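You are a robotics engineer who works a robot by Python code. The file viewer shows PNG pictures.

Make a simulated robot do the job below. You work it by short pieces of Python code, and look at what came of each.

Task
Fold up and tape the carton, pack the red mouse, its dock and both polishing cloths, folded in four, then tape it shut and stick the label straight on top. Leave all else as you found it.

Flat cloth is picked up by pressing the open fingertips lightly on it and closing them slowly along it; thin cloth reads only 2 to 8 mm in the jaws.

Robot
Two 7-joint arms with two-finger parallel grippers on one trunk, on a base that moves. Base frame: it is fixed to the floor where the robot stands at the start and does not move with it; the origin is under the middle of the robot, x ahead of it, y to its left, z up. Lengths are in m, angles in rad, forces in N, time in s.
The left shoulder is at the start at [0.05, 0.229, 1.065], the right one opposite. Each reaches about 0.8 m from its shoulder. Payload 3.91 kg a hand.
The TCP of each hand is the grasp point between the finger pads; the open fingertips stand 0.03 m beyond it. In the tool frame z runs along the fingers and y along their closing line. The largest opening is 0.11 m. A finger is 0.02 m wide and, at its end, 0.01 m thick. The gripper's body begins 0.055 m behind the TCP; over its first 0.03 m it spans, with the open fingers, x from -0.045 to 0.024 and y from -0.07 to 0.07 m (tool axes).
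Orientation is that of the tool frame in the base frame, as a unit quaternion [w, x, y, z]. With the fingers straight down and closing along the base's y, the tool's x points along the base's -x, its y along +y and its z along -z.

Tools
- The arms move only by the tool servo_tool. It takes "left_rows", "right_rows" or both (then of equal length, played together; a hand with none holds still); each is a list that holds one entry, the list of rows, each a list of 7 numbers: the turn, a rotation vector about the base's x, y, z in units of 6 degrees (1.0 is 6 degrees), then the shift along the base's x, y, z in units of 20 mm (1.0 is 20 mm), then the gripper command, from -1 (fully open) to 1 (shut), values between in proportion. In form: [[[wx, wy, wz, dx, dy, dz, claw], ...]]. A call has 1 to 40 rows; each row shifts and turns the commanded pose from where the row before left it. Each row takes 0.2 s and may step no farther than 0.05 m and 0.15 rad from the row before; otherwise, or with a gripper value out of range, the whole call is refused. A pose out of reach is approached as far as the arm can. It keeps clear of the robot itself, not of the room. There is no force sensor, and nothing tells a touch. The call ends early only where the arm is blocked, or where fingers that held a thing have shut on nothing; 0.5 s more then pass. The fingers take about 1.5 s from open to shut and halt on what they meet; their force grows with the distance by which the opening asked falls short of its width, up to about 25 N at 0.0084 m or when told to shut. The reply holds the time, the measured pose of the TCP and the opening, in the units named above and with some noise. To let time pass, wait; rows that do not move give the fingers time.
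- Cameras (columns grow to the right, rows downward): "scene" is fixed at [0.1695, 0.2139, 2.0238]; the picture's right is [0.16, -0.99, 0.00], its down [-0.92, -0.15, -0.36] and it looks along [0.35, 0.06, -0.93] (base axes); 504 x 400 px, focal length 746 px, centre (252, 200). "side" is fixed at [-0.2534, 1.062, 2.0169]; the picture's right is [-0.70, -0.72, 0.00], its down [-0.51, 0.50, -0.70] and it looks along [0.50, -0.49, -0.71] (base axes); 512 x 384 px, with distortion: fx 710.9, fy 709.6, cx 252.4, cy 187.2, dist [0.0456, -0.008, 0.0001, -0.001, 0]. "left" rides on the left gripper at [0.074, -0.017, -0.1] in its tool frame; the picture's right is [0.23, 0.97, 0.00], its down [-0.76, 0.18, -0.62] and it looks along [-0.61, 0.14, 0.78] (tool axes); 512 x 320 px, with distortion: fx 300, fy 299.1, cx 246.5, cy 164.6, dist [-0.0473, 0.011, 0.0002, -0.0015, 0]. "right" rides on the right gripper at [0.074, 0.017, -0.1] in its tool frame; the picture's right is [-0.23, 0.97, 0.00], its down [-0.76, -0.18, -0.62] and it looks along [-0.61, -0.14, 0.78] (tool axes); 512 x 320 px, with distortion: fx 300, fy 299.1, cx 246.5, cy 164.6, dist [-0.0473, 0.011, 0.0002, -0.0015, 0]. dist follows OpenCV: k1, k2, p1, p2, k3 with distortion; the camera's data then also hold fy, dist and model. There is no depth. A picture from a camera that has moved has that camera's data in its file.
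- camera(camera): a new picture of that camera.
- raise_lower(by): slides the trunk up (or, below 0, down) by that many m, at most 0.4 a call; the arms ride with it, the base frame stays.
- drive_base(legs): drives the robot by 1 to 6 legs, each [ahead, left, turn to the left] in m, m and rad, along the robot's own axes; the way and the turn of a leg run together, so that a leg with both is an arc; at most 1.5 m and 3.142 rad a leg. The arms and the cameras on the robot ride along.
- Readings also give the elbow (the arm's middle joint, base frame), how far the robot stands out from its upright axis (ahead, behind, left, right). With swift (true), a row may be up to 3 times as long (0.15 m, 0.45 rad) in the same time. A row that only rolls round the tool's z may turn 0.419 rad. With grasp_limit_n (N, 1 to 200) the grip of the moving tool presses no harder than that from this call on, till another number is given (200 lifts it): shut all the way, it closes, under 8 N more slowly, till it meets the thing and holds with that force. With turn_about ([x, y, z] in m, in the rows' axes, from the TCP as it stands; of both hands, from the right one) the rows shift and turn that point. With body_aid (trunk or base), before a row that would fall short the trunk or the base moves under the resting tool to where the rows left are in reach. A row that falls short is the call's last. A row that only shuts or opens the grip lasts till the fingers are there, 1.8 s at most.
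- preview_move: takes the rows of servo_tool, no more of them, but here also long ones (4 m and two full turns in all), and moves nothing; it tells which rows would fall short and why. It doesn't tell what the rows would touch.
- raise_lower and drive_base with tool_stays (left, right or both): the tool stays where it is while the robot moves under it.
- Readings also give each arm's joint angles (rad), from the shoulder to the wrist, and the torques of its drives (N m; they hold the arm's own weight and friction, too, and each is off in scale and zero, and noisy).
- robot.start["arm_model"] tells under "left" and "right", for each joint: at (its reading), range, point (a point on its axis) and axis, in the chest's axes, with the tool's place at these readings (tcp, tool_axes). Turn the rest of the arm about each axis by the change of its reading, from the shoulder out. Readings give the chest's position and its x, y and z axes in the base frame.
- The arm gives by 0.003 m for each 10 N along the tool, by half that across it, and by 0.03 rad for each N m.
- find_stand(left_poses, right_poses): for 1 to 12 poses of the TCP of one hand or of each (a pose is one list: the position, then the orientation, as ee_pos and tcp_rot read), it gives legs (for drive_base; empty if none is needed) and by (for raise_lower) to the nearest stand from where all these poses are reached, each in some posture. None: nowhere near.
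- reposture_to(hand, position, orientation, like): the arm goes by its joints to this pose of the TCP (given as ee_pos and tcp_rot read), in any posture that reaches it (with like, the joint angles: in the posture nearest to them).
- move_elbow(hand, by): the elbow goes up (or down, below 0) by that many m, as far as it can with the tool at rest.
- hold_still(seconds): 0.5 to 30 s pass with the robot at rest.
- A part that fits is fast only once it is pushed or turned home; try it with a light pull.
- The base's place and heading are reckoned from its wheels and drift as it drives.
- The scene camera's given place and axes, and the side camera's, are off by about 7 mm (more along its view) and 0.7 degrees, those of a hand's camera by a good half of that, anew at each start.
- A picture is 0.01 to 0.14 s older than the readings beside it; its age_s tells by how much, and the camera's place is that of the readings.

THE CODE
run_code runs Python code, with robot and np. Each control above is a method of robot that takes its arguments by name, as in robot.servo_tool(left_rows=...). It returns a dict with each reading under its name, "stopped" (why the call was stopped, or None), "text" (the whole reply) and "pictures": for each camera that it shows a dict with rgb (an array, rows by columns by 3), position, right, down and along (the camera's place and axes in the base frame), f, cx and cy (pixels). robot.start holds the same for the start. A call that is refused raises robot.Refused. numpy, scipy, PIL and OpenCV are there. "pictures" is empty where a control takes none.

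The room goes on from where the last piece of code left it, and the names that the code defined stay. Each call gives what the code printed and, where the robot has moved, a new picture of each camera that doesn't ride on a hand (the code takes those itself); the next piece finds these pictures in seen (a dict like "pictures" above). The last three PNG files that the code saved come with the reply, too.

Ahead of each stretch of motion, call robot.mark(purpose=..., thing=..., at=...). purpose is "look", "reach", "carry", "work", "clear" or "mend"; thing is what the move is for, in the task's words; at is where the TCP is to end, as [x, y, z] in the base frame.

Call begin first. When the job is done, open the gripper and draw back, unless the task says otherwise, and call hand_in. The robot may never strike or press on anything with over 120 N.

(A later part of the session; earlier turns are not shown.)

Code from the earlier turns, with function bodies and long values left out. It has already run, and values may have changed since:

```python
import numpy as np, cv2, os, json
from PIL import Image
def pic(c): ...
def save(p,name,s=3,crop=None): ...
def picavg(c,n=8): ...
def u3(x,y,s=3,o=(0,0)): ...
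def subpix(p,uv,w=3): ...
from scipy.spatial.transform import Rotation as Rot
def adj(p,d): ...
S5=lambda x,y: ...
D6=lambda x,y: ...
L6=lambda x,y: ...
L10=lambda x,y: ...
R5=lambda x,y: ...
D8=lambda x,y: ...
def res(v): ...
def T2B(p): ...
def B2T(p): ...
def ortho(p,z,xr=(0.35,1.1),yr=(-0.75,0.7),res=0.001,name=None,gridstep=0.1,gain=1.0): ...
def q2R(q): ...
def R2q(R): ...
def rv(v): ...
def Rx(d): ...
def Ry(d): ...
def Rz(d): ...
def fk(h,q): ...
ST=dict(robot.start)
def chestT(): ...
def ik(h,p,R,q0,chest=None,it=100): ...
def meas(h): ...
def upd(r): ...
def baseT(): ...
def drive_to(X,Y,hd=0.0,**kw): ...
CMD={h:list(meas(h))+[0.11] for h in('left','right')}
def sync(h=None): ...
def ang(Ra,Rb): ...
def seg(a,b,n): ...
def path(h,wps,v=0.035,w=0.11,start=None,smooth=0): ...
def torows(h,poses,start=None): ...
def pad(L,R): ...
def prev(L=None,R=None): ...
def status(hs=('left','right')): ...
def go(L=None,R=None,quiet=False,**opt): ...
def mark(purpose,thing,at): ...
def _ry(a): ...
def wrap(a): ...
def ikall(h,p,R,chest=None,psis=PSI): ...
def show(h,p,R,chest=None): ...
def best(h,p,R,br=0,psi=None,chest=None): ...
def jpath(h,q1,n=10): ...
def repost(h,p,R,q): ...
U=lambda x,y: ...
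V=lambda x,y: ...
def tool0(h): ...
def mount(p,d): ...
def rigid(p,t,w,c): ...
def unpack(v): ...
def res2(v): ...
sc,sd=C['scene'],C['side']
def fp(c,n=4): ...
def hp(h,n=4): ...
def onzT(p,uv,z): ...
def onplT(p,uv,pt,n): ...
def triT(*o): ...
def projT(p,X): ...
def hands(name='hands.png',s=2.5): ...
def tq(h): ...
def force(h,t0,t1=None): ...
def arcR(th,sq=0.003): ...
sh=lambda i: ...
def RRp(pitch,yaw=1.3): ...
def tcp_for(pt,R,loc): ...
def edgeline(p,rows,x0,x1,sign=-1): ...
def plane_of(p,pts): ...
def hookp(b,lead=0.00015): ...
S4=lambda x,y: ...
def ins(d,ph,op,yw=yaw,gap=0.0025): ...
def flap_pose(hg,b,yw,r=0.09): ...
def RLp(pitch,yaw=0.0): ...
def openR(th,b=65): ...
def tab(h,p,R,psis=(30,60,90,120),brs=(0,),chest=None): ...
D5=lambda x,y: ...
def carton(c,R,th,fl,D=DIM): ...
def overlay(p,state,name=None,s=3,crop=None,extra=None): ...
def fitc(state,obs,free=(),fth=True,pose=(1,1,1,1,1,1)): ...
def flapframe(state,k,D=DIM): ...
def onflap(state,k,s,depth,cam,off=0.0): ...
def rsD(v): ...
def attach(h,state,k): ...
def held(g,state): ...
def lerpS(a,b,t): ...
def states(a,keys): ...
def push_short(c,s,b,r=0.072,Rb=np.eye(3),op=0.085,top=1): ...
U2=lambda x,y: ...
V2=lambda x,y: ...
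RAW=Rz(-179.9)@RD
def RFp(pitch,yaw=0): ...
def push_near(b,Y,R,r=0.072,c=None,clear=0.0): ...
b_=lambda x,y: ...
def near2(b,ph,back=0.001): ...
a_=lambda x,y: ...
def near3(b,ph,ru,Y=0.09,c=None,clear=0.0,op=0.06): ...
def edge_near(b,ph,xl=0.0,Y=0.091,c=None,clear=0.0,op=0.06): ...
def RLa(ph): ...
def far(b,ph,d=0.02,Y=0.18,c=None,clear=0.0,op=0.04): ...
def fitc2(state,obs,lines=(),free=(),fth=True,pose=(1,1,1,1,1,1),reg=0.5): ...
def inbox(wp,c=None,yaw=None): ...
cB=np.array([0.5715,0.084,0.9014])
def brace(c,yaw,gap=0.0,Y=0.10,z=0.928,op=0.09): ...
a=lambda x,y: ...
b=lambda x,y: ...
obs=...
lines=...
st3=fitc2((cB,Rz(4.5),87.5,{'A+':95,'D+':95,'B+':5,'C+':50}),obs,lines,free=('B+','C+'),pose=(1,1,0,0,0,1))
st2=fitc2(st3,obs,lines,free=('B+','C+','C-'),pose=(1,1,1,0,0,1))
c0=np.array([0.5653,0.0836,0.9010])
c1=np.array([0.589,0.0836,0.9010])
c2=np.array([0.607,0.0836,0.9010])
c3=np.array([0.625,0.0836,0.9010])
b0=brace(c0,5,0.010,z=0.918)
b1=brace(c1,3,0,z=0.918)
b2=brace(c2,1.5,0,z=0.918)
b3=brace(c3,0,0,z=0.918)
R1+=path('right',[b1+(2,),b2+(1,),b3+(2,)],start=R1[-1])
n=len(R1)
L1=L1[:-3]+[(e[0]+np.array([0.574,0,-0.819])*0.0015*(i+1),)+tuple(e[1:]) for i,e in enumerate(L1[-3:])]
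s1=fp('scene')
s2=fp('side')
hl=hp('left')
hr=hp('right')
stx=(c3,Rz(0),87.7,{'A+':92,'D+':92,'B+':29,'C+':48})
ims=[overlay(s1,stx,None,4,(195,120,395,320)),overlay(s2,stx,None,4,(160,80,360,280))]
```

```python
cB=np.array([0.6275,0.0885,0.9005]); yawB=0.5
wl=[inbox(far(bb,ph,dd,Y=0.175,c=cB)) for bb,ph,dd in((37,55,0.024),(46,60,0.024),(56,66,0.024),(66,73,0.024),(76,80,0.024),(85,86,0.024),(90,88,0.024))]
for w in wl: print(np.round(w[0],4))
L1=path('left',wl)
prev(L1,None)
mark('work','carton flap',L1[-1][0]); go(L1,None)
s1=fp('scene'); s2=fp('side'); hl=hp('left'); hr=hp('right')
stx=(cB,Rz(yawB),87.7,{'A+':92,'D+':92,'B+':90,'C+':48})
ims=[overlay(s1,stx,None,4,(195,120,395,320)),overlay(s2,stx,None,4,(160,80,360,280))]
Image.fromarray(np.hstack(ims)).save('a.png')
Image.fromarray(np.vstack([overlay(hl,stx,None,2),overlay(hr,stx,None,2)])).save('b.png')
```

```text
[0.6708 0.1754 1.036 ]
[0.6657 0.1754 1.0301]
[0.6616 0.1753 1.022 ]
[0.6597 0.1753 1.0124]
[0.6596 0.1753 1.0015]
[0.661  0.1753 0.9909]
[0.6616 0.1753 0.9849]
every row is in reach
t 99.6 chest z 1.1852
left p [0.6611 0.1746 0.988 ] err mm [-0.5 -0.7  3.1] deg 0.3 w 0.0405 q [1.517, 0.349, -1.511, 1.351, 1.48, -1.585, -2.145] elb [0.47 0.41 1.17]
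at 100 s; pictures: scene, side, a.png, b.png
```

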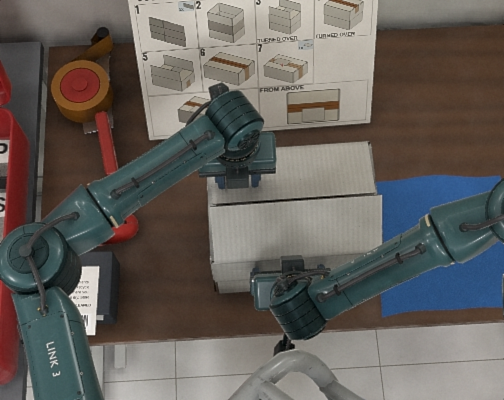

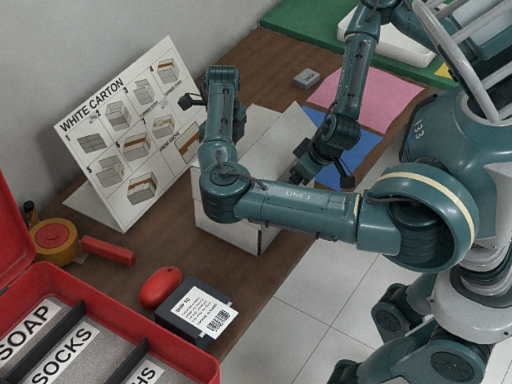

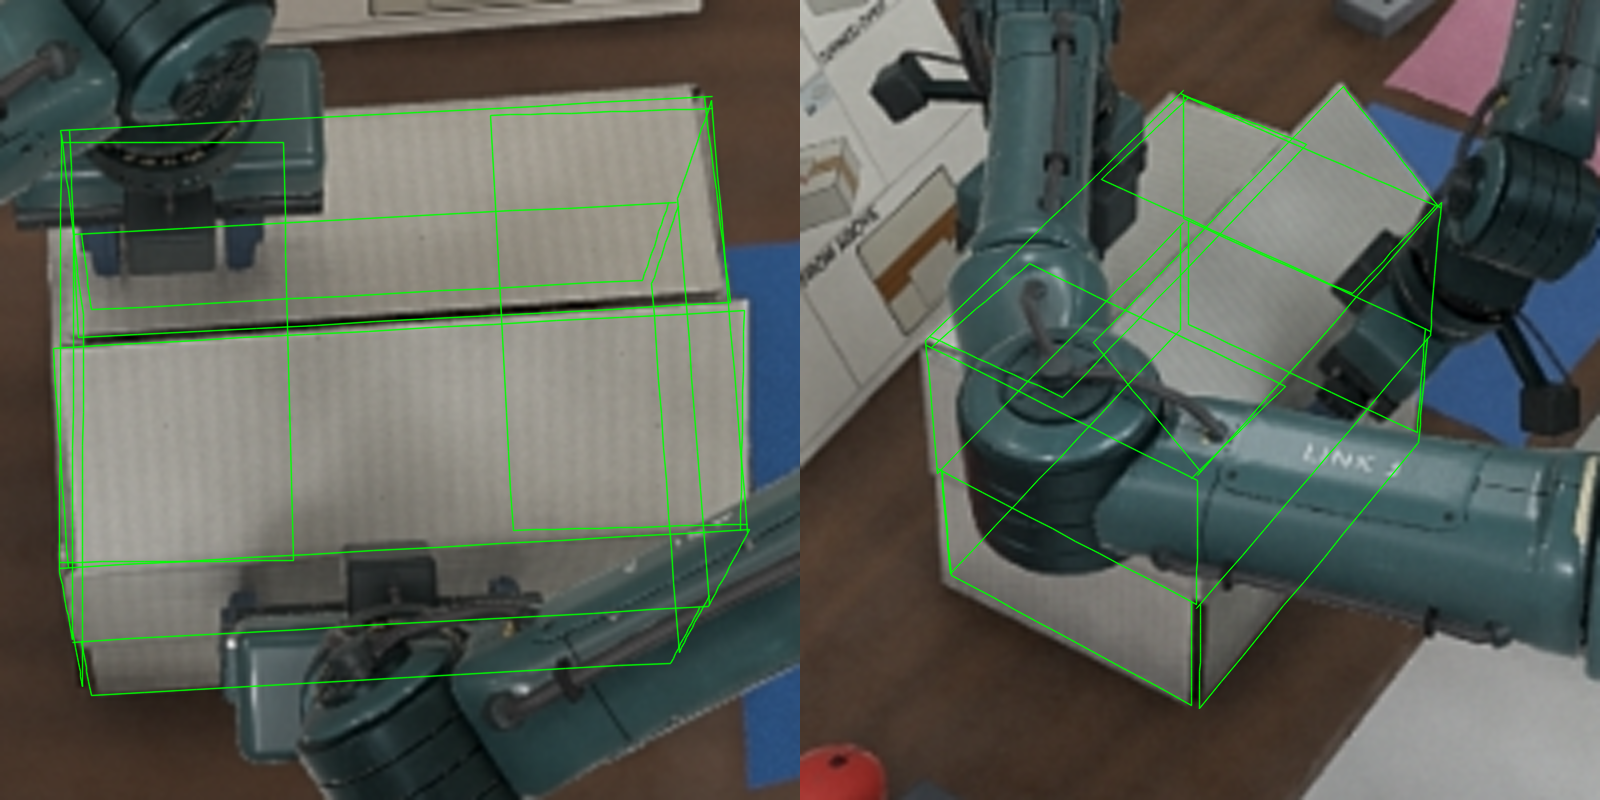

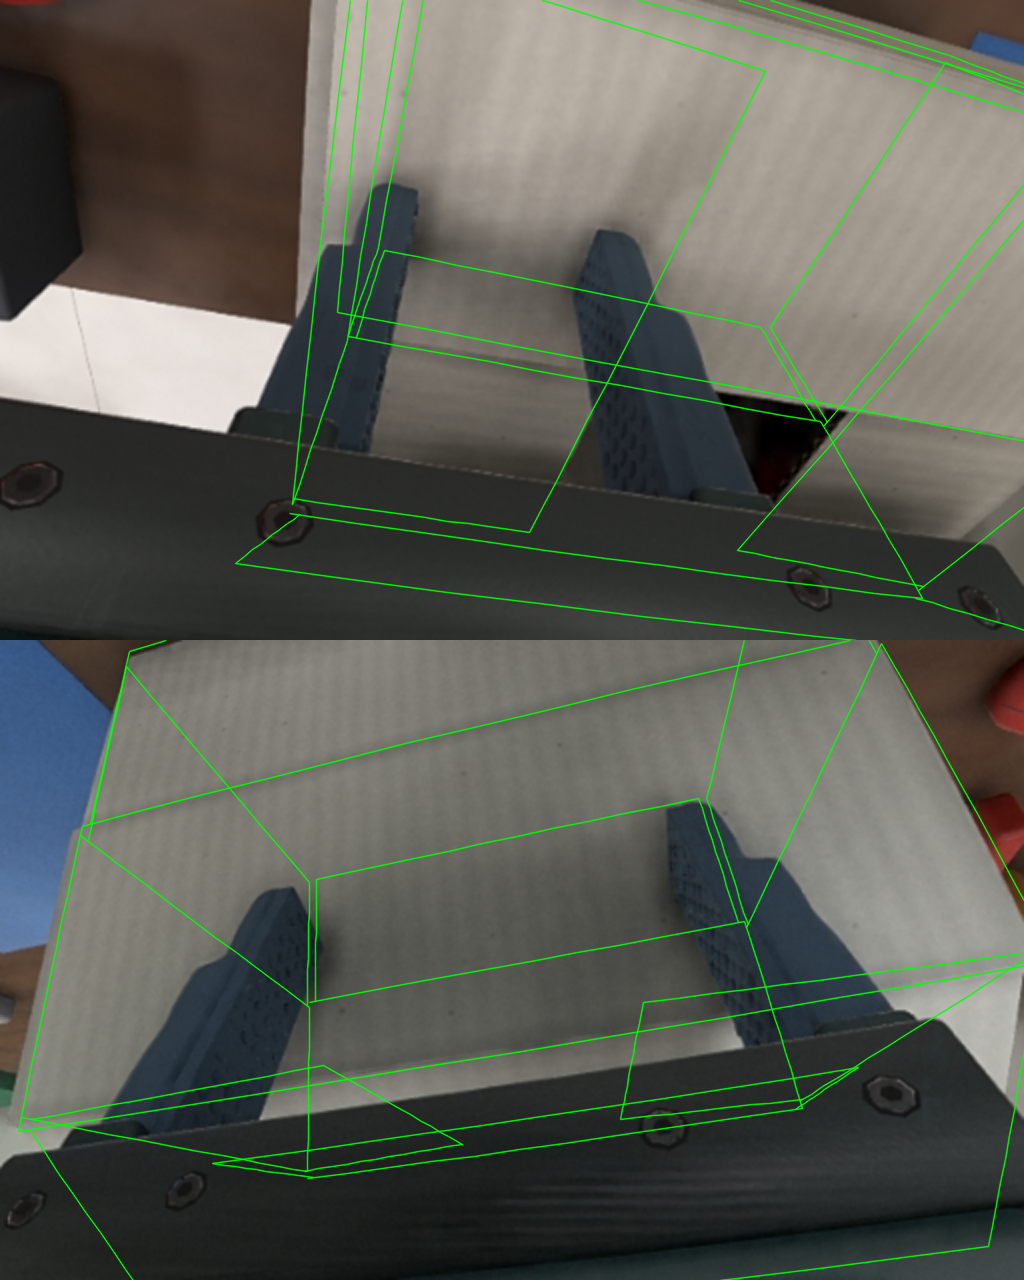

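```python
a=lambda x,y:u3(x,y,4,(195,120)); b=lambda x,y:u3(x-800,y,4,(160,80))
obs=[(s1,'B+Dh',a(691,87)),(s1,'B+Dt',a(717,291)),(s1,'C+Dt',a(746,300)),(s1,'C+At',a(56,347)),(s1,'C+Ah',a(66,571)),(s1,'C-At',a(93,695)),(s2,'C-At',b(1202,705)),(s2,'C+Dt',b(1340,84)),(s2,'B+Dh',b(1172,93)),(s2,'A-Bt',b(941,586)),(s2,'A+Bw',b(923,349))]
lines=[(hl,'B+At','B+Dt',U2(400,347)),(hl,'B+At','B+Dt',U2(1015,440)),(hl,'B+Ah','B+At',U2(338,20)),(hl,'A+Bw','A+Cw',U2(305,100))]
st3=fitc2((cB,Rz(0.5),88,{'A+':92,'D+':92,'B+':90,'C+':48}),obs,lines,free=('B+','C+'),pose=(1,1,1,0,0,1))
P,_=carton(*st3)
for k in('B+Ah','B+Dh','C+Ah','C+Dh','B+At','B+Dt','C+At','C+Dt'): print(k,np.round(P[k],4))
print(robot.start['arm_model']['left'])
```

```text
c [0.6276 0.091  0.9031] rot [0.  0.  1.6] th 88.8 {'A+': 92.0, 'D+': 92.0, 'B+': 87.5, 'C+': 48.6} res [0.7 0.9 0.9 1.4 1.  0.9 0.4 1.1 0.5 2.4 0.3] lines [ 1.5 -2.1 -2.6  3.3]
B+Ah [0.7148 0.2188 0.9556]
B+Dh [ 0.722  -0.0355  0.9556]
C+Ah [0.5333 0.2175 0.9556]
C+Dh [ 0.5405 -0.0368  0.9556]
B+At [0.6261 0.2162 0.9594]
B+Dt [ 0.6333 -0.0381  0.9594]
C+At [0.5998 0.2194 1.0144]
C+Dt [ 0.6071 -0.0349  1.0144]
{'at': [0.35832, 1.8401, -0.17017, 2.23245, 1.88216, -1.57219, 0.58678], 'range': [[-1.15192, 2.96706], [-0.40143, 2.56563], [-2.56563, 2.56563], [0.03491, 2.51327], [-2.86234, 2.86234], [-2.00713, 2.00713], [-3.00197, 3.00197]], 'point': [[0.05, 0.1646, 0.0], [0.05, 0.229, 0.0], [0.0413, 0.3186, 0.0232], [0.0407, 0.5287, 0.0811], [0.131, 0.491, 0.0873], [0.3005, 0.3775, 0.0871], [0.3006, 0.378, 0.0321]], 'axis': [[0.0, -1.0, 0.0], [0.9365, 0.0, 0.3506], [0.0933, -0.9639, -0.2492], [0.1746, 0.2623, -0.9491], [-0.8307, 0.5568, 0.001], [-0.5567, -0.8306, -0.0092], [-0.0032, -0.009, 1.0]], 'slides': [False, False, False, False, False, False, False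], 'tcp': [0.3011, 0.3792, -0.1029], 'tool_axes': [[-1.0, 0.0038, -0.0031], [0.0037, 1.0, 0.009], [0.0032, 0.009, -1.0]]}
at 100 s; pictures: none, as the robot has not moved
```

```python
print([k for k in ST.keys()])
save(sc,'a.png',6,crop=(30,15,170,190)); save(sd,'b.png',6,crop=(10,185,160,300))
```

```text
['stopped', 'text', 'time', 'left_ee_pos', 'left_tcp_rot', 'left_grip_width', 'left_joint angles', 'left_joint torques', 'left_elbow', 'right_ee_pos', 'right_tcp_rot', 'right_grip_width', 'right_joint angles', 'right_joint torques', 'right_elbow', 'trunk travel left (down, up)', 'robot x, y, heading', 'stands out', 'chest position', 'chest axes', 'pictures', 'arm_model', "left joints allow a turn about the tool's z of", "right joints allow a turn about the tool's z of"]
at 100 s; pictures: a.png, b.png
```

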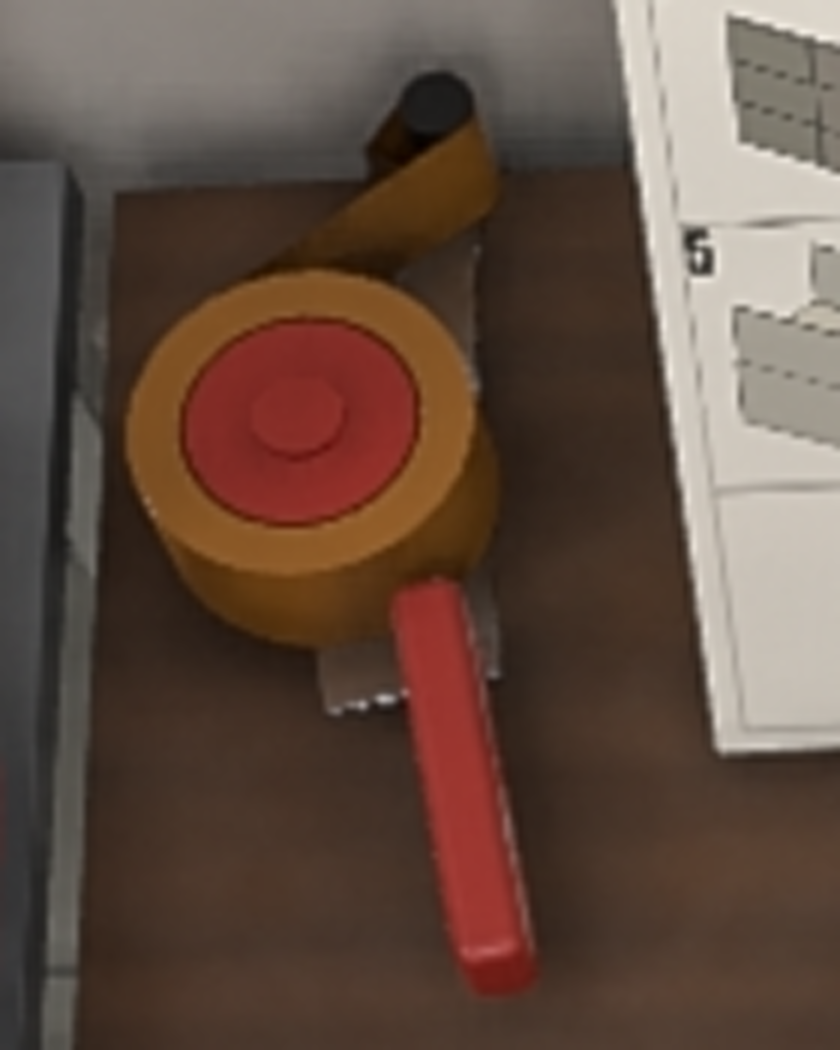

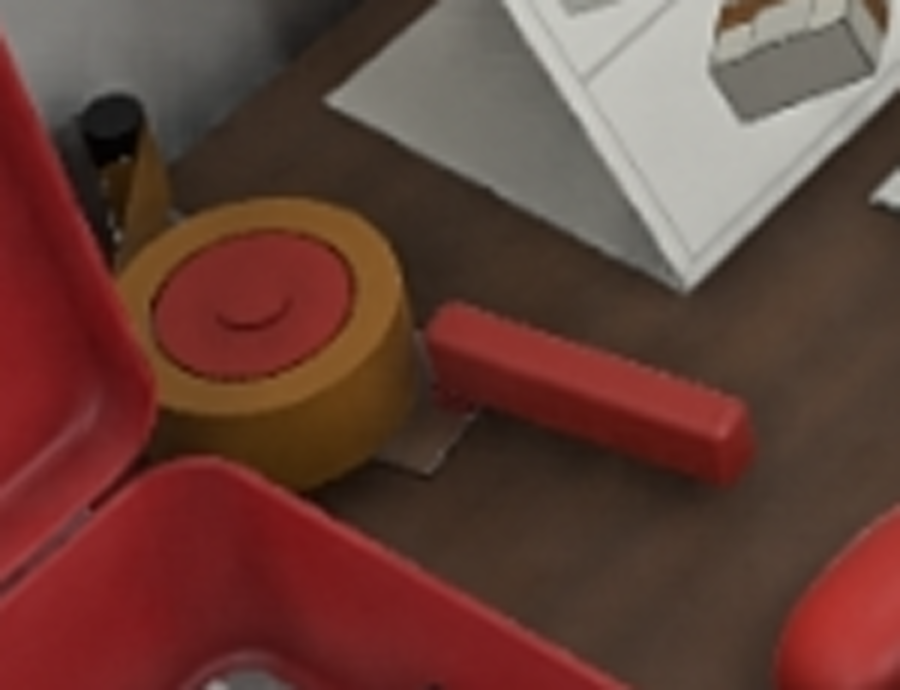

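```python
def segd(a,b,c,d):
    s=np.linspace(0,1,12)[:,None]; A=a+(b-a)*s; B=c+(d-c)*s
    return np.linalg.norm(A[:,None]-B[None],axis=2).min()
def caps(h,q,chest=None):
    cp,cR=chest if chest is not None else chestT()
    p,R,pts,_=fk(h,q); p=cR@p+cp; R=cR@R; pts=pts@cR.T+cp; W=p-0.19*R[:,2]; sy=-1 if h=='left' else 1
    return {'upper':(pts[1],pts[3],0.055),'fore':(pts[3],W,0.045),'wrist':(W,p-0.11*R[:,2],0.05),'body':(p+R@[0,-0.05,-0.08],p+R@[0,0.05,-0.08],0.032),'motor':(p+R@[-0.03,0,-0.07],p+R@[-0.03,0,-0.09],0.02),'cam':(p+R@[0.03,0,-0.12],p+R@[0.076,0.017*sy,-0.105],0.02),'fing':(p-0.05*R[:,2],p+0.02*R[:,2],0.025)}
def clear(A,B):
    return min((round(segd(a[0],a[1],b[0],b[1])-a[2]-b[2],3),k,l) for k,a in A.items() for l,b in B.items())
def gunR(al):
    t=np.radians(al); gx=np.array([0,-np.cos(t),-np.sin(t)]); gz=np.array([-1.,0,0]); return np.stack([gx,np.cross(gz,gx),gz],1)
GT=np.array([-0.205,-0.008,0.0])
seq=[(108,[0.628,-0.055,0.905]),(100,[0.628,-0.055,0.955]),(60,[0.628,-0.03,0.97]),(55,[0.628,0.1,0.97]),(55,[0.628,0.22,0.97]),(20,[0.628,0.24,0.95]),(0,[0.628,0.24,0.905])]
for name,Rg in(('cam top 45',RLa(45)),('cam behind 52',RFp(52)),('cam behind 90',RFp(89))):
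    print('==',name); tab('left',[0.845,0.41,0.79],Rg,(60,90),chest=(chestT()[0]-[0,0,0.1],chestT()[1]))
    for al,ro in seq:
        G=gunR(al); print(al,np.round(ro+G@GT,3)); tab('left',ro+G@GT,G@Rg,(90,120))
```

```text
== cam top 45
   left psi 60.0 br 0 [ 1.02  0.53 -0.96  0.92  0.76 -0.76 -2.77] m 0.23 [0.42 0.47 0.95]
   left psi 90.0 br 0 [ 1.28  0.6  -1.57  0.92  1.05 -0.58 -2.54] m 0.46 [0.43 0.48 1.01]
108 [ 0.628 -0.111  1.102]
   left psi 90.0 br 0 [ 1.54 -0.59 -1.33  0.83  0.53 -1.78  1.1 ] m -0.19 [0.42 0.14 1.18]
   left psi 120.0 br 0 [ 1.79 -0.58 -1.67  0.83  1.03 -1.63  1.25] m -0.18 [0.42 0.14 1.24]
100 [ 0.628 -0.083  1.158]
   left psi 90.0 br 0 [ 1.62 -0.43 -1.24  1.07  0.62 -1.84  1.17] m -0.03 [0.45 0.18 1.21]
   left psi 120.0 br 0 [ 1.9  -0.39 -1.58  1.07  1.1  -1.63  1.35] m 0.01 [0.44 0.19 1.28]
60 [0.628 0.079 1.144]
   left psi 90.0 br 0 [ 1.56  0.43 -1.31  1.97  0.87 -1.35  1.76] m 0.54 [0.47 0.44 1.19]
   left psi 120.0 br 0 [ 2.03  0.43 -1.81  1.97  1.04 -0.99  2.03] m 0.54 [0.44 0.44 1.31]
55 [0.628 0.224 1.133]
   left psi 90.0 br 0 [ 1.69  0.97 -1.5   2.16  1.06 -0.96  1.64] m 0.35 [0.36 0.57 1.21]
   left psi 120.0 br 0 [ 2.38  0.81 -2.31  2.16  1.04 -0.55  1.98] m 0.25 [0.34 0.54 1.34]
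55 [0.628 0.344 1.133]
   left psi 90.0 br 0 [ 2.19  1.28 -2.07  2.11  1.43 -0.66  1.2 ] m 0.41 [0.27 0.62 1.24]
   left psi 120.0 br 0 [ 2.8   0.91 -2.89  2.11  1.65 -0.2   1.24] m -0.33 [0.26 0.57 1.36]
20 [0.628 0.435 1.013]
   left psi 90.0 br 0 [ 0.84  1.46 -1.19  1.78  3.11 -0.43 -0.49] m -0.25 [0.22 0.63 1.16]
   left psi 120.0 br 0 [ 2.36  1.18 -3.03  1.78 -2.19 -0.62 -1.23] m -0.46 [0.27 0.61 1.26]
0 [0.628 0.445 0.897]
   left psi 90.0 br 0 [ 0.46  1.16 -1.04  1.36 -2.79 -0.82 -0.84] m 0.07 [0.25 0.6  1.07]
   left psi 120.0 br 0 [ 1.27  1.14 -2.2   1.36 -2.18 -1.02 -1.17] m 0.36 [0.31 0.6  1.13]
== cam behind 52
   left psi 60.0 br 0 [ 1.1   0.48 -0.98  0.81  0.87 -0.87  0.27] m 0.77 [0.43 0.45 0.97]
   left psi 90.0 br 0 [ 1.31  0.54 -1.58  0.81  1.25 -0.69  0.42] m 0.77 [0.44 0.47 1.02]
108 [ 0.628 -0.111  1.102]
   left psi 90.0 br 0 [ 1.49 -0.55 -1.37  0.96  0.41 -1.78 -2.01] m -0.15 [0.43 0.15 1.17]
   left psi 120.0 br 0 [ 1.77 -0.54 -1.69  0.96  0.9  -1.63 -1.82] m -0.14 [0.43 0.15 1.23]
100 [ 0.628 -0.083  1.158]
   left psi 90.0 br 0 [ 1.58 -0.41 -1.27  1.17  0.5  -1.83 -1.95] m -0.01 [0.45 0.19 1.19]
   left psi 120.0 br 0 [ 1.88 -0.37 -1.59  1.17  0.97 -1.64 -1.73] m 0.03 [0.45 0.2  1.27]
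60 [0.628 0.079 1.144]
   left psi 90.0 br 0 [ 1.52  0.4  -1.32  2.02  0.69 -1.42 -1.32] m 0.50 [0.47 0.43 1.18]
   left psi 120.0 br 0 [ 2.    0.41 -1.8   2.02  0.86 -1.1  -0.98] m 0.50 [0.44 0.43 1.3 ]
55 [0.628 0.224 1.133]
   left psi 90.0 br 0 [ 1.63  0.96 -1.48  2.22  0.83 -1.01 -1.36] m 0.29 [0.37 0.57 1.2 ]
   left psi 120.0 br 0 [ 2.34  0.82 -2.29  2.22  0.75 -0.67 -0.91] m 0.28 [0.34 0.54 1.33]
55 [0.628 0.344 1.133]
   left psi 90.0 br 0 [ 2.14  1.31 -2.05  2.18  1.12 -0.64 -1.69] m 0.33 [0.26 0.62 1.23]
   left psi 120.0 br 0 [ 2.79  0.93 -2.91  2.18  0.75 -0.24 -1.04] m -0.34 [0.26 0.57 1.36]
20 [0.628 0.435 1.013]
   left psi 90.0 br 0 [ 0.57  1.48 -0.94  1.86 -2.92 -0.27  2.38] m -0.06 [0.21 0.63 1.15]
   left psi 120.0 br 0 [ 2.39  1.19 -3.07  1.86 -1.89 -0.58  1.61] m -0.51 [0.27 0.61 1.26]
0 [0.628 0.445 0.897]
   left psi 90.0 br 0 [ 0.38  1.18 -0.98  1.46 -2.61 -0.69  2.12] m 0.25 [0.23 0.61 1.07]
   left psi 120.0 br 0 [ 1.3   1.17 -2.24  1.46 -2.   -0.96  1.8 ] m 0.33 [0.3  0.6  1.14]
== cam behind 90
  out of reach
108 [ 0.628 -0.111  1.102]
   left psi 90.0 br 0 [ 1.28 -0.39 -1.57  1.27 -0.28 -1.66 -1.91] m 0.01 [0.44 0.19 1.1 ]
   left psi 120.0 br 0 [ 1.6  -0.44 -1.87  1.27  0.17 -1.68 -1.59] m -0.04 [0.45 0.18 1.19]
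100 [ 0.628 -0.083  1.158]
   left psi 90.0 br 0 [ 1.36 -0.3  -1.48  1.44 -0.22 -1.72 -1.87] m 0.10 [0.46 0.21 1.13]
   left psi 120.0 br 0 [ 1.72 -0.32 -1.77  1.44  0.23 -1.72 -1.52] m 0.08 [0.46 0.21 1.22]
60 [0.628 0.079 1.144]
   left psi 90.0 br 0 [ 1.34  0.23 -1.5   2.02 -0.2  -1.75 -1.16] m 0.26 [0.47 0.38 1.12]
   left psi 120.0 br 0 [ 1.78  0.18 -1.88  2.02  0.16 -1.76 -0.7 ] m 0.25 [0.48 0.36 1.24]
55 [0.628 0.224 1.133]
   left psi 90.0 br 0 [ 1.34  0.76 -1.52  2.31 -0.18 -1.52 -0.99] m 0.20 [0.41 0.53 1.13]
   left psi 120.0 br 0 [ 1.93  0.63 -2.14  2.31  0.   -1.57 -0.51] m 0.20 [0.42 0.5  1.27]
55 [0.628 0.344 1.133]
   left psi 90.0 br 0 [ 1.41  1.22 -1.59  2.37 -0.19 -1.13 -0.87] m 0.14 [0.3  0.61 1.16]
   left psi 120.0 br 0 [ 2.31  0.95 -2.63  2.37 -0.21 -1.23 -0.35] m -0.07 [0.32 0.57 1.3 ]
20 [0.628 0.435 1.013]
   left psi 90.0 br 0 [ 0.57  1.36 -1.11  2.12 -0.77 -0.82  0.11] m 0.39 [0.23 0.62 1.12]
   left psi 120.0 br 0 [ 2.01  1.14 -2.77  2.12 -0.75 -1.14  0.51] m -0.21 [0.3  0.6  1.23]
0 [0.628 0.445 0.897]
   left psi 90.0 br 0 [ 0.39  1.16 -1.14  1.81 -1.17 -0.84  0.74] m 0.70 [0.24 0.6  1.06]
   left psi 120.0 br 0 [ 1.33  1.08 -2.34  1.81 -0.97 -1.21  0.97] m 0.23 [0.32 0.59 1.14]
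at 100 s; pictures: none, as the robot has not moved
```

```python
cB=np.array([0.6276,0.091,0.902]); yawB=1.6; ZTOP=0.9565
def holder(Y=0.11,ph=34,yaw=30,dx=0.0,dz=0.0,op=0.04):
    R=RFp(ph,yaw); p=tcp_for(np.array([cB[0]+dx,Y,ZTOP+dz]),R,[0.01,0,0.03]); return inbox((p,R,op))
def chestat(X,Y,z,hd=0): return (np.array([X,Y,z]),Rz(hd))
print(chestT())
Rg=RFp(52)
for (X,Y,z,hd) in((0.131,-0.04,1.185,0),(0.131,-0.04,1.1,0),(0.131,0.02,1.12,-15),(0.16,-0.02,1.12,0)):
  ch=chestat(X,Y,z,hd)
  for hY,hyaw in((0.11,30),(0.16,30),(0.16,45)):
    H=holder(hY,34,hyaw); print('==',X,Y,z,hd,'holder',hY,hyaw)
    for ps in(45,70,100):
        o=ikall('right',H[0],H[1],ch,np.radians([ps])); k=o[o[:,1]==0][0]; A=caps('right',k[2:9],ch); res=[]
        for al,ro in seq[:4]:
            G=gunR(al); o=ikall('left',ro+G@GT,G@Rg,ch,np.radians([110])); l=o[o[:,1]==0][0]
            res.append((round(float(l[9]),2),float(clear(A,caps('left',l[2:9],ch))[0])))
        print('  psi',ps,'m %.2f'%k[9],np.round(k[10:],2),res)
```

```text
(array([0.1283, 0.0946, 1.1852]), array([[ 0.9999, -0.0079, -0.0004],
       [ 0.0079,  0.9999, -0.0001],
       [ 0.0004,  0.0001,  1.    ]]))
== 0.131 -0.04 1.185 0 holder 0.11 30
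  psi 45 m 0.36 [ 0.39 -0.24  0.96] [(0.2, 0.037), (0.24, 0.084), (0.29, 0.05), (-0.31, 0.127)]
  psi 70 m 0.48 [ 0.45 -0.27  1.02] [(0.2, 0.037), (0.24, 0.075), (0.29, 0.05), (-0.31, 0.127)]
  psi 100 m 0.50 [ 0.49 -0.28  1.13] [(0.2, -0.013), (0.24, 0.039), (0.29, 0.05), (-0.31, 0.127)]
== 0.131 -0.04 1.185 0 holder 0.16 30
  psi 45 m 0.22 [ 0.39 -0.2   0.97] [(0.2, 0.04), (0.24, 0.082), (0.29, 0.037), (-0.31, 0.092)]
  psi 70 m 0.33 [ 0.45 -0.23  1.03] [(0.2, 0.04), (0.24, 0.082), (0.29, 0.037), (-0.31, 0.092)]
  psi 100 m 0.34 [ 0.48 -0.23  1.13] [(0.2, -0.017), (0.24, 0.035), (0.29, 0.037), (-0.31, 0.092)]
== 0.131 -0.04 1.185 0 holder 0.16 45
  psi 45 m 0.31 [ 0.4  -0.22  0.97] [(0.2, 0.04), (0.24, 0.077), (0.29, 0.033), (-0.31, 0.096)]
  psi 70 m 0.43 [ 0.45 -0.26  1.03] [(0.2, 0.029), (0.24, 0.064), (0.29, 0.033), (-0.31, 0.096)]
  psi 100 m 0.45 [ 0.49 -0.27  1.13] [(0.2, -0.022), (0.24, 0.028), (0.29, 0.033), (-0.31, 0.096)]
== 0.131 -0.04 1.1 0 holder 0.11 30
  psi 45 m 0.27 [ 0.42 -0.21  0.9 ] [(0.13, 0.012), (0.18, 0.061), (0.4, 0.05), (-0.29, 0.127)]
  psi 70 m 0.44 [ 0.47 -0.26  0.97] [(0.13, 0.012), (0.18, 0.061), (0.4, 0.05), (-0.29, 0.127)]
  psi 100 m 0.51 [ 0.49 -0.28  1.09] [(0.13, 0.004), (0.18, 0.051), (0.4, 0.05), (-0.29, 0.127)]
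== 0.131 -0.04 1.1 0 holder 0.16 30
  psi 45 m 0.14 [ 0.41 -0.17  0.92] [(0.13, 0.006), (0.18, 0.05), (0.4, 0.037), (-0.29, 0.092)]
  psi 70 m 0.28 [ 0.46 -0.21  0.98] [(0.13, 0.006), (0.18, 0.05), (0.4, 0.037), (-0.29, 0.092)]
  psi 100 m 0.35 [ 0.49 -0.23  1.08] [(0.13, 0.005), (0.18, 0.05), (0.4, 0.037), (-0.29, 0.092)]
== 0.131 -0.04 1.1 0 holder 0.16 45
  psi 45 m 0.24 [ 0.42 -0.2   0.92] [(0.13, 0.013), (0.18, 0.061), (0.4, 0.033), (-0.29, 0.096)]
  psi 70 m 0.39 [ 0.47 -0.25  0.98] [(0.13, 0.013), (0.18, 0.061), (0.4, 0.033), (-0.29, 0.096)]
  psi 100 m 0.47 [ 0.49 -0.27  1.09] [(0.13, -0.005), (0.18, 0.04), (0.4, 0.033), (-0.29, 0.096)]
== 0.131 0.02 1.12 -15 holder 0.11 30
  psi 45 m 0.22 [ 0.36 -0.2   0.92] [(0.03, 0.025), (0.06, 0.071), (0.21, 0.05), (-1.63, 0.127)]
  psi 70 m 0.36 [ 0.4  -0.25  0.99] [(0.03, 0.025), (0.06, 0.071), (0.21, 0.05), (-1.63, 0.127)]
  psi 100 m 0.41 [ 0.42 -0.28  1.09] [(0.03, 0.021), (0.06, 0.063), (0.21, 0.05), (-1.63, 0.127)]
== 0.131 0.02 1.12 -15 holder 0.16 30
  psi 45 m 0.08 [ 0.36 -0.16  0.93] [(0.03, 0.024), (0.06, 0.065), (0.21, 0.037), (-1.63, 0.092)]
  psi 70 m 0.21 [ 0.4  -0.21  0.99] [(0.03, 0.024), (0.06, 0.065), (0.21, 0.037), (-1.63, 0.092)]
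  psi 100 m 0.26 [ 0.43 -0.23  1.09] [(0.03, 0.024), (0.06, 0.065), (0.21, 0.037), (-1.63, 0.092)]
== 0.131 0.02 1.12 -15 holder 0.16 45
  psi 45 m 0.16 [ 0.37 -0.19  0.93] [(0.03, 0.02), (0.06, 0.066), (0.21, 0.033), (-1.63, 0.096)]
  psi 70 m 0.29 [ 0.4  -0.24  1.  ] [(0.03, 0.02), (0.06, 0.066), (0.21, 0.033), (-1.63, 0.096)]
  psi 100 m 0.35 [ 0.43 -0.26  1.1 ] [(0.03, 0.013), (0.06, 0.052), (0.21, 0.033), (-1.63, 0.096)]
== 0.16 -0.02 1.12 0 holder 0.11 30
  psi 45 m 0.35 [ 0.43 -0.22  0.9 ] [(0.07, 0.018), (0.11, 0.066), (0.28, 0.05), (-0.33, 0.127)]
  psi 70 m 0.50 [ 0.49 -0.26  0.98] [(0.07, 0.018), (0.11, 0.066), (0.28, 0.05), (-0.33, 0.127)]
  psi 100 m 0.57 [ 0.52 -0.28  1.1 ] [(0.07, -0.008), (0.11, 0.042), (0.28, 0.05), (-0.33, 0.127)]
== 0.16 -0.02 1.12 0 holder 0.16 30
  psi 45 m 0.21 [ 0.43 -0.17  0.91] [(0.07, 0.015), (0.11, 0.057), (0.28, 0.037), (-0.33, 0.092)]
  psi 70 m 0.35 [ 0.49 -0.21  0.98] [(0.07, 0.015), (0.11, 0.057), (0.28, 0.037), (-0.33, 0.092)]
  psi 100 m 0.40 [ 0.52 -0.23  1.09] [(0.07, -0.01), (0.11, 0.039), (0.28, 0.037), (-0.33, 0.092)]
== 0.16 -0.02 1.12 0 holder 0.16 45
  psi 45 m 0.31 [ 0.44 -0.2   0.91] [(0.07, 0.015), (0.11, 0.063), (0.28, 0.033), (-0.33, 0.096)]
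  psi 70 m 0.47 [ 0.49 -0.25  0.98] [(0.07, 0.015), (0.11, 0.063), (0.28, 0.033), (-0.33, 0.096)]
  psi 100 m 0.53 [ 0.52 -0.27  1.1 ] [(0.07, -0.016), (0.11, 0.032), (0.28, 0.033), (-0.33, 0.096)]
at 100 s; pictures: none, as the robot has not moved
```

```python
def tipw(pt,ph,yaw,op,n):
    R=RFp(ph,yaw); return (tcp_for(np.array(pt),R,[0.01,0,0.03]),R,op,n)
H=holder(0.10,34,30,dx=0.0,dz=-0.004)
R1=path('right',[tipw([0.508,0.1,0.935],59,3,0.08,1),tipw([0.518,0.1,0.982],52,10,0.06,2),tipw([0.56,0.1,1.02],43,21,0.045,2),tipw([0.602,0.1,1.018],35,31,0.04,2),tipw([0.614,0.1,0.994],34,31.6,0.04,1),tipw([0.623,0.1,0.973],34,31.6,0.04,1),H+(2,)],smooth=1)
prev(None,R1)
mark('work','carton flap',H[0]); go(None,R1)
s1=fp('scene'); s2=fp('side'); hl=hp('left'); hr=hp('right')
stx=(cB,Rz(yawB),88.8,{'A+':92,'D+':92,'B+':90,'C+':90})
ims=[overlay(s1,stx,None,4,(195,120,395,320)),overlay(s2,stx,None,4,(160,80,360,280))]
Image.fromarray(np.hstack(ims)).save('a.png')
Image.fromarray(np.vstack([overlay(hl,None,None,2),overlay(hr,None,None,2)])).save('b.png'); status()
```

```text
every row is in reach
t 102.2 chest z 1.1848
right p [0.6124 0.0896 0.9804] err mm [ 1.4 -0.3  2.8] deg 0.4 w 0.04 q [1.805, 0.447, -2.176, 2.079, 0.291, -0.867, 1.82] elb [ 0.46 -0.25  1.24]
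left p [0.6603 0.1748 0.9851] err mm [-1.3 -0.5  0.2] deg 0.4 w 0.0405 q [1.527, 0.351, -1.538, 1.353, 1.497, -1.566, -2.142] elb [0.47 0.41 1.17]
right p [0.6124 0.0896 0.9804] err mm [ 1.4 -0.3  2.8] deg 0.4 w 0.04 q [1.805, 0.447, -2.176, 2.079, 0.291, -0.867, 1.82] elb [ 0.46 -0.25  1.24]
at 102 s; pictures: scene, side, a.png, b.png
```

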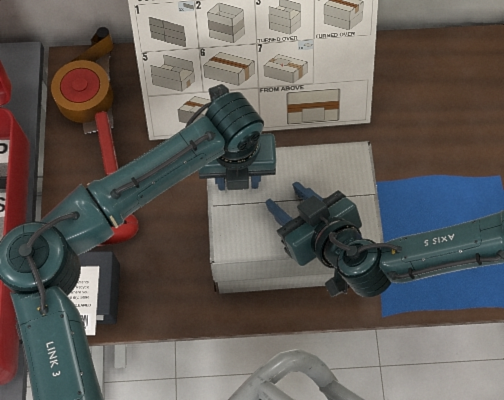

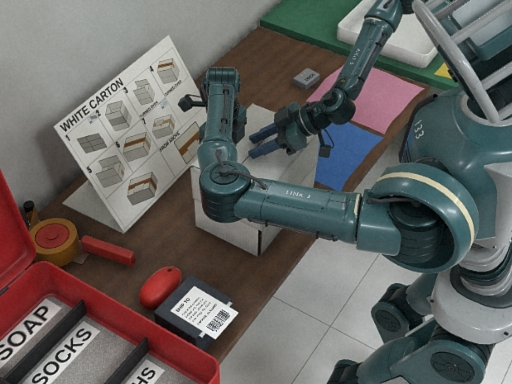

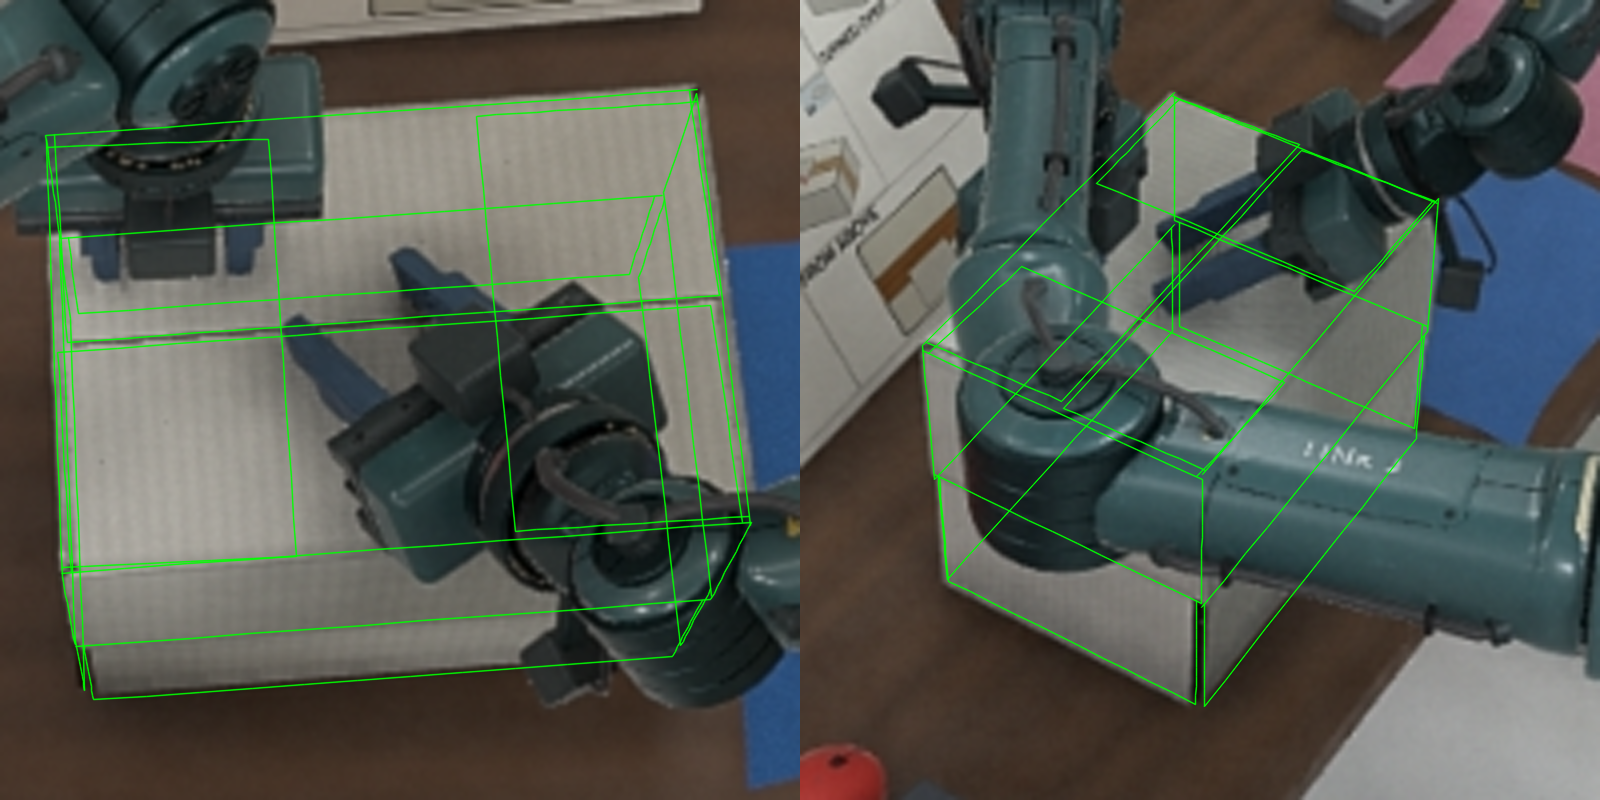

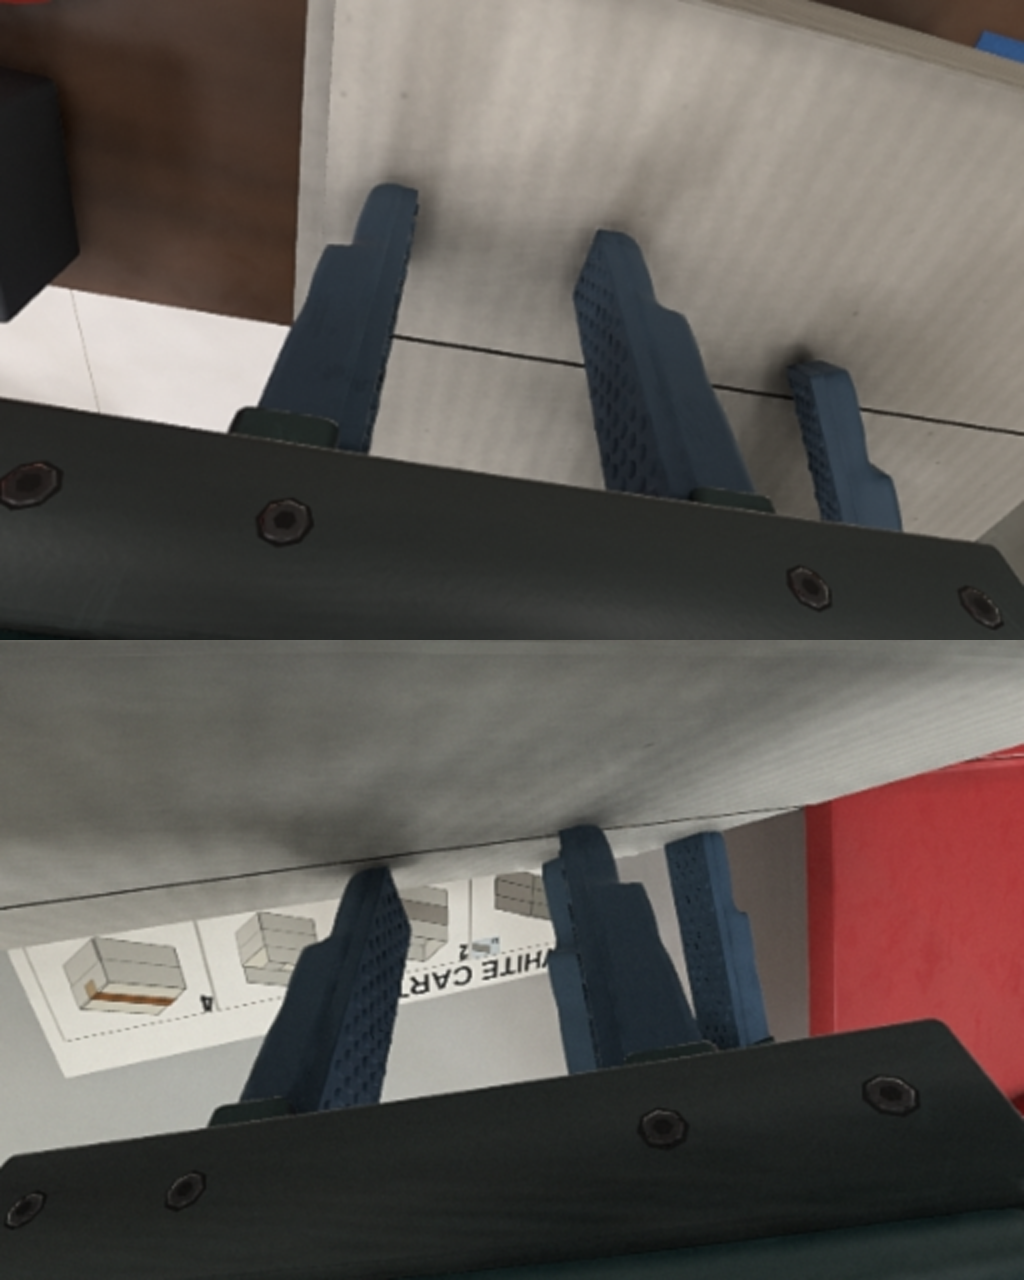

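```python
a=lambda x,y:u3(x,y,6,(30,15)); b=lambda x,y:u3(x,y,6,(10,185))
G0={}
for k,p1,p2 in(('hFL',(395,597),(428,335)),('hFR',(457,582),(455,303)),('hRL',(458,958),(718,441)),('hRR',(520,945),(745,404)),('hub',(298,412),(254,300)),('rollc',(300,421),(256,306)),('roller',(436,102),(110,118)),('plateL',(330,714),(428,476))):
    G0[k],e=triT((sc,a(*p1)),(sd,b(*p2))); print(k,np.round(G0[k],4),np.round(e,4))
print('handle bottom rear',onzT(sc,a(475,995),0.775),onzT(sd,b(722,487),0.775))
print(onzT(sc,a(127,430),G0['rollc'][2]),onzT(sc,a(473,410),G0['rollc'][2]))
print(onzT(sc,a(401,104),G0['roller'][2]),onzT(sc,a(472,100),G0['roller'][2]))
Image.fromarray(np.hstack([cv2.resize(picavg('scene')['rgb'][15:190,30:170],None,fx=6,fy=6,interpolation=cv2.INTER_CUBIC)])).save('a.png')
```

```text
hFL [0.8741 0.4312 0.8066] [0.0004 0.0004]
hFR [0.8791 0.4125 0.8042] [0.0001 0.0001]
hRL [0.7527 0.4095 0.8034] [0. 0.]
hRR [0.7557 0.3909 0.804 ] [0.0001 0.0001]
hub [0.9325 0.4602 0.8187] [0.0007 0.0007]
rollc [0.9317 0.4603 0.8156] [0.0002 0.0002]
roller [1.0472 0.4211 0.8161] [0.0005 0.0005]
plateL [0.857  0.4596 0.764 ] [0.0008 0.0008]
handle bottom rear [0.7527 0.4095 0.775 ] [0.7553 0.4097 0.775 ]
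[0.9314 0.514  0.8156] [0.9332 0.4067 0.8156]
[1.0465 0.4321 0.8161] [1.0469 0.4094 0.8161]
at 102 s; pictures: a.png
```

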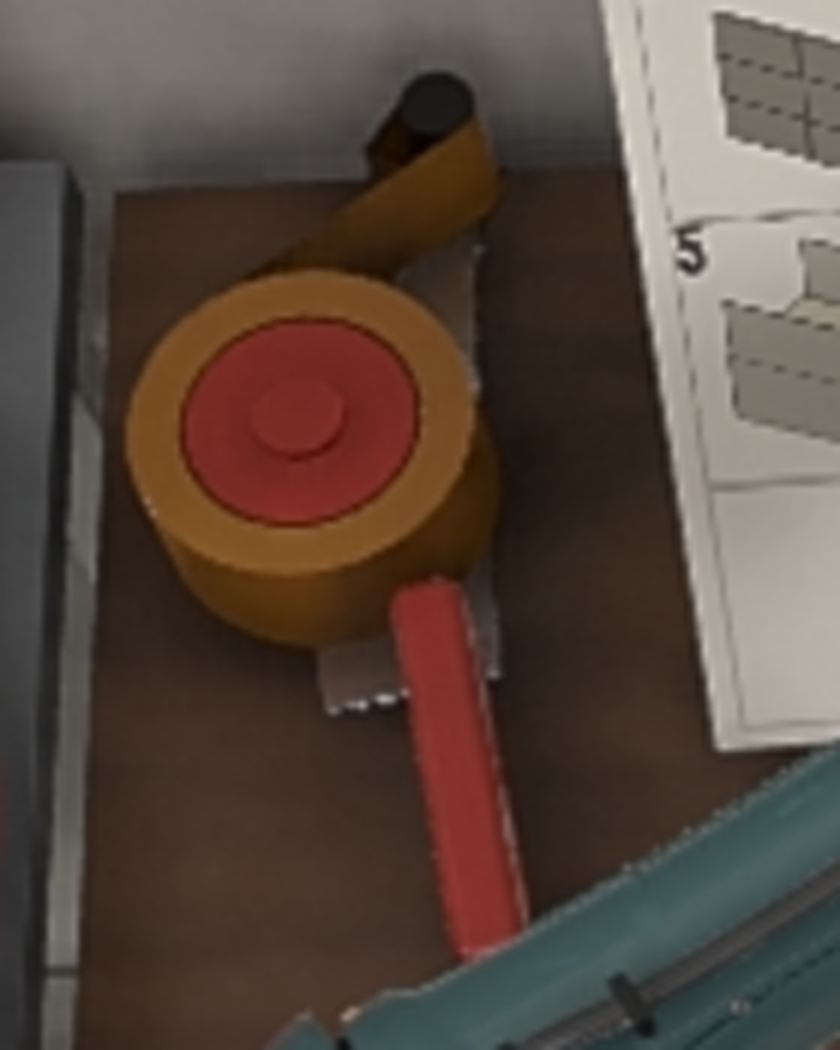

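```python
RG=RFp(50,10); PG=np.array([0.838,0.415,0.797]); PRE=PG+np.array([-0.045,-0.008,0.085])
tab('left',PG,RG,(60,90,120)); tab('left',PRE,RG,(60,90,120))
L1=path('left',[([0.672,0.195,1.05],Rz(15)@CMD['left'][1],0.05,3)])
q1=best('left',PRE,RG,psi=95); print(q1); jpath('left',q1,8)
Lall=path('left',[([0.668,0.19,1.04],Rz(12)@CMD['left'][1],0.05,2),([0.70,0.30,1.02],Ry(-15)@Rz(90)@RAW,0.055),(PRE,RG,0.055),(PG,RG,0.055)],v=0.04,w=0.14)
print(len(Lall)); prev(Lall,None)
```

```text
left psi 60.0 br 0 [ 1.    0.35 -1.    0.56  0.67 -0.65  0.5 ] m 0.53 [0.43 0.42 1.03]
   left psi 90.0 br 0 [ 1.15  0.39 -1.56  0.56  1.03 -0.54  0.68] m 0.53 [0.44 0.42 1.06]
   left psi 120.0 br 0 [ 1.29  0.35 -2.11  0.56  1.43 -0.4   0.78] m 0.45 [0.46 0.42 1.09]
   left psi 60.0 br 0 [ 0.91  0.61 -0.92  1.21  0.57 -1.02  0.71] m 0.99 [0.39 0.49 1.03]
   left psi 90.0 br 0 [ 1.26  0.71 -1.57  1.21  0.82 -0.83  1.  ] m 1.00 [0.41 0.51 1.11]
   left psi 120.0 br 0 [ 1.61  0.61 -2.22  1.21  1.04 -0.58  1.27] m 0.34 [0.44 0.49 1.18]
[ 1.3267  0.7026 -1.6823  1.2116  0.8627 -0.7875  1.0424]
[0.66  0.175 0.984] z [ 0.03  0.   -1.  ] elb [0.47 0.41 1.17]
[0.686 0.197 0.967] z [ 0.12 -0.01 -0.99] elb [0.47 0.43 1.16]
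[0.71  0.223 0.952] z [ 0.21 -0.   -0.98] elb [0.46 0.44 1.16]
[0.732 0.251 0.937] z [ 0.29  0.01 -0.96] elb [0.46 0.45 1.15]
[0.751 0.28  0.924] z [ 0.37  0.02 -0.93] elb [0.45 0.46 1.14]
[0.767 0.312 0.912] z [ 0.45  0.05 -0.89] elb [0.44 0.48 1.14]
[0.779 0.344 0.901] z [ 0.52  0.07 -0.85] elb [0.43 0.49 1.13]
[0.788 0.376 0.891] z [ 0.58  0.09 -0.81] elb [0.43 0.5  1.13]
[0.793 0.407 0.882] z [ 0.63  0.11 -0.77] elb [0.42 0.51 1.12]
28
every row is in reach
at 102 s; pictures: scene, side
```

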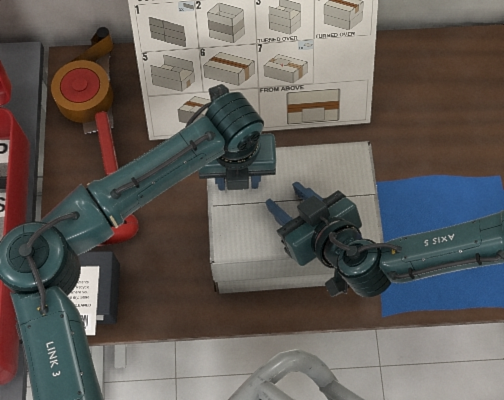

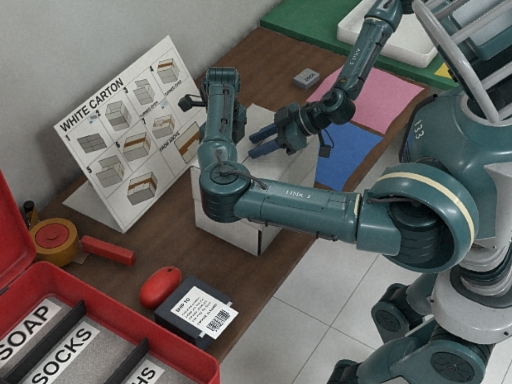

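```python
from scipy.spatial.transform import Slerp
from scipy.interpolate import CubicSpline, PchipInterpolator
def spline(h,wps,n=None,v=0.04,w=0.13,start=None):
    """smooth path through (p,R,open); rows spread by the larger of travel and turn"""
    a=tuple(start if start is not None else CMD[h])[:3]; K=[a]
    for wp in wps: K.append((np.array(wp[0],float) if wp[0] is not None else K[-1][0],wp[1] if wp[1] is not None else K[-1][1],wp[2] if wp[2] is not None else K[-1][2]))
    d=np.r_[0,np.cumsum([max(np.linalg.norm(b[0]-a[0])/v,ang(a[1],b[1])/w,1e-3) for a,b in zip(K,K[1:])])]
    P=PchipInterpolator(d,np.array([k[0] for k in K])); S=Slerp(d,Rot.from_matrix(np.array([k[1] for k in K])))
    n=n or int(np.ceil(d[-1]))
    while True:
        t=np.linspace(0,d[-1],n+1); pp=P(t); RR=S(np.clip(t,0,d[-1])).as_matrix()
        if np.linalg.norm(np.diff(pp,axis=0),axis=1).max()<0.0485 and max(ang(x,y) for x,y in zip(RR,RR[1:]))<0.147: break
        n+=1
    op=np.interp(t,d,[k[2] for k in K])
    return [(pp[i],RR[i],float(op[i])) for i in range(1,n+1)]
L1=spline('left',[([0.664,0.185,1.025],Rz(10)@CMD['left'][1],0.042),([0.71,0.31,1.02],Ry(-18)@Rz(90)@RAW,0.055),(PRE,RG,0.055)],w=0.145)
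print(len(L1))
mark('reach','tape gun',PG); go(L1,None); status(['right'])
hl=hp('left'); hr=hp('right')
ex=[(G0['hFL'],G0['hFR']),(G0['hFR'],G0['hRR']),(G0['hRR'],G0['hRL']),(G0['hRL'],G0['hFL'])]
Image.fromarray(np.vstack([overlay(hl,None,None,2.5 if 0 else 2,extra=ex),overlay(hr,None,None,2)])).save('b.png')
```

```text
24
t 107.4 chest z 1.1851
left p [0.7921 0.4072 0.8821] err mm [-0.9  0.2  0.1] deg 0.3 w 0.0535 q [1.096, 0.691, -1.276, 1.218, 0.716, -0.915, 0.881] elb [0.4  0.51 1.08]
right p [0.6122 0.0897 0.9803] err mm [ 1.2 -0.2  2.7] deg 0.4 w 0.04 q [1.805, 0.447, -2.176, 2.079, 0.29, -0.869, 1.822] elb [ 0.46 -0.25  1.24]
at 107 s; pictures: scene, side, b.png
```

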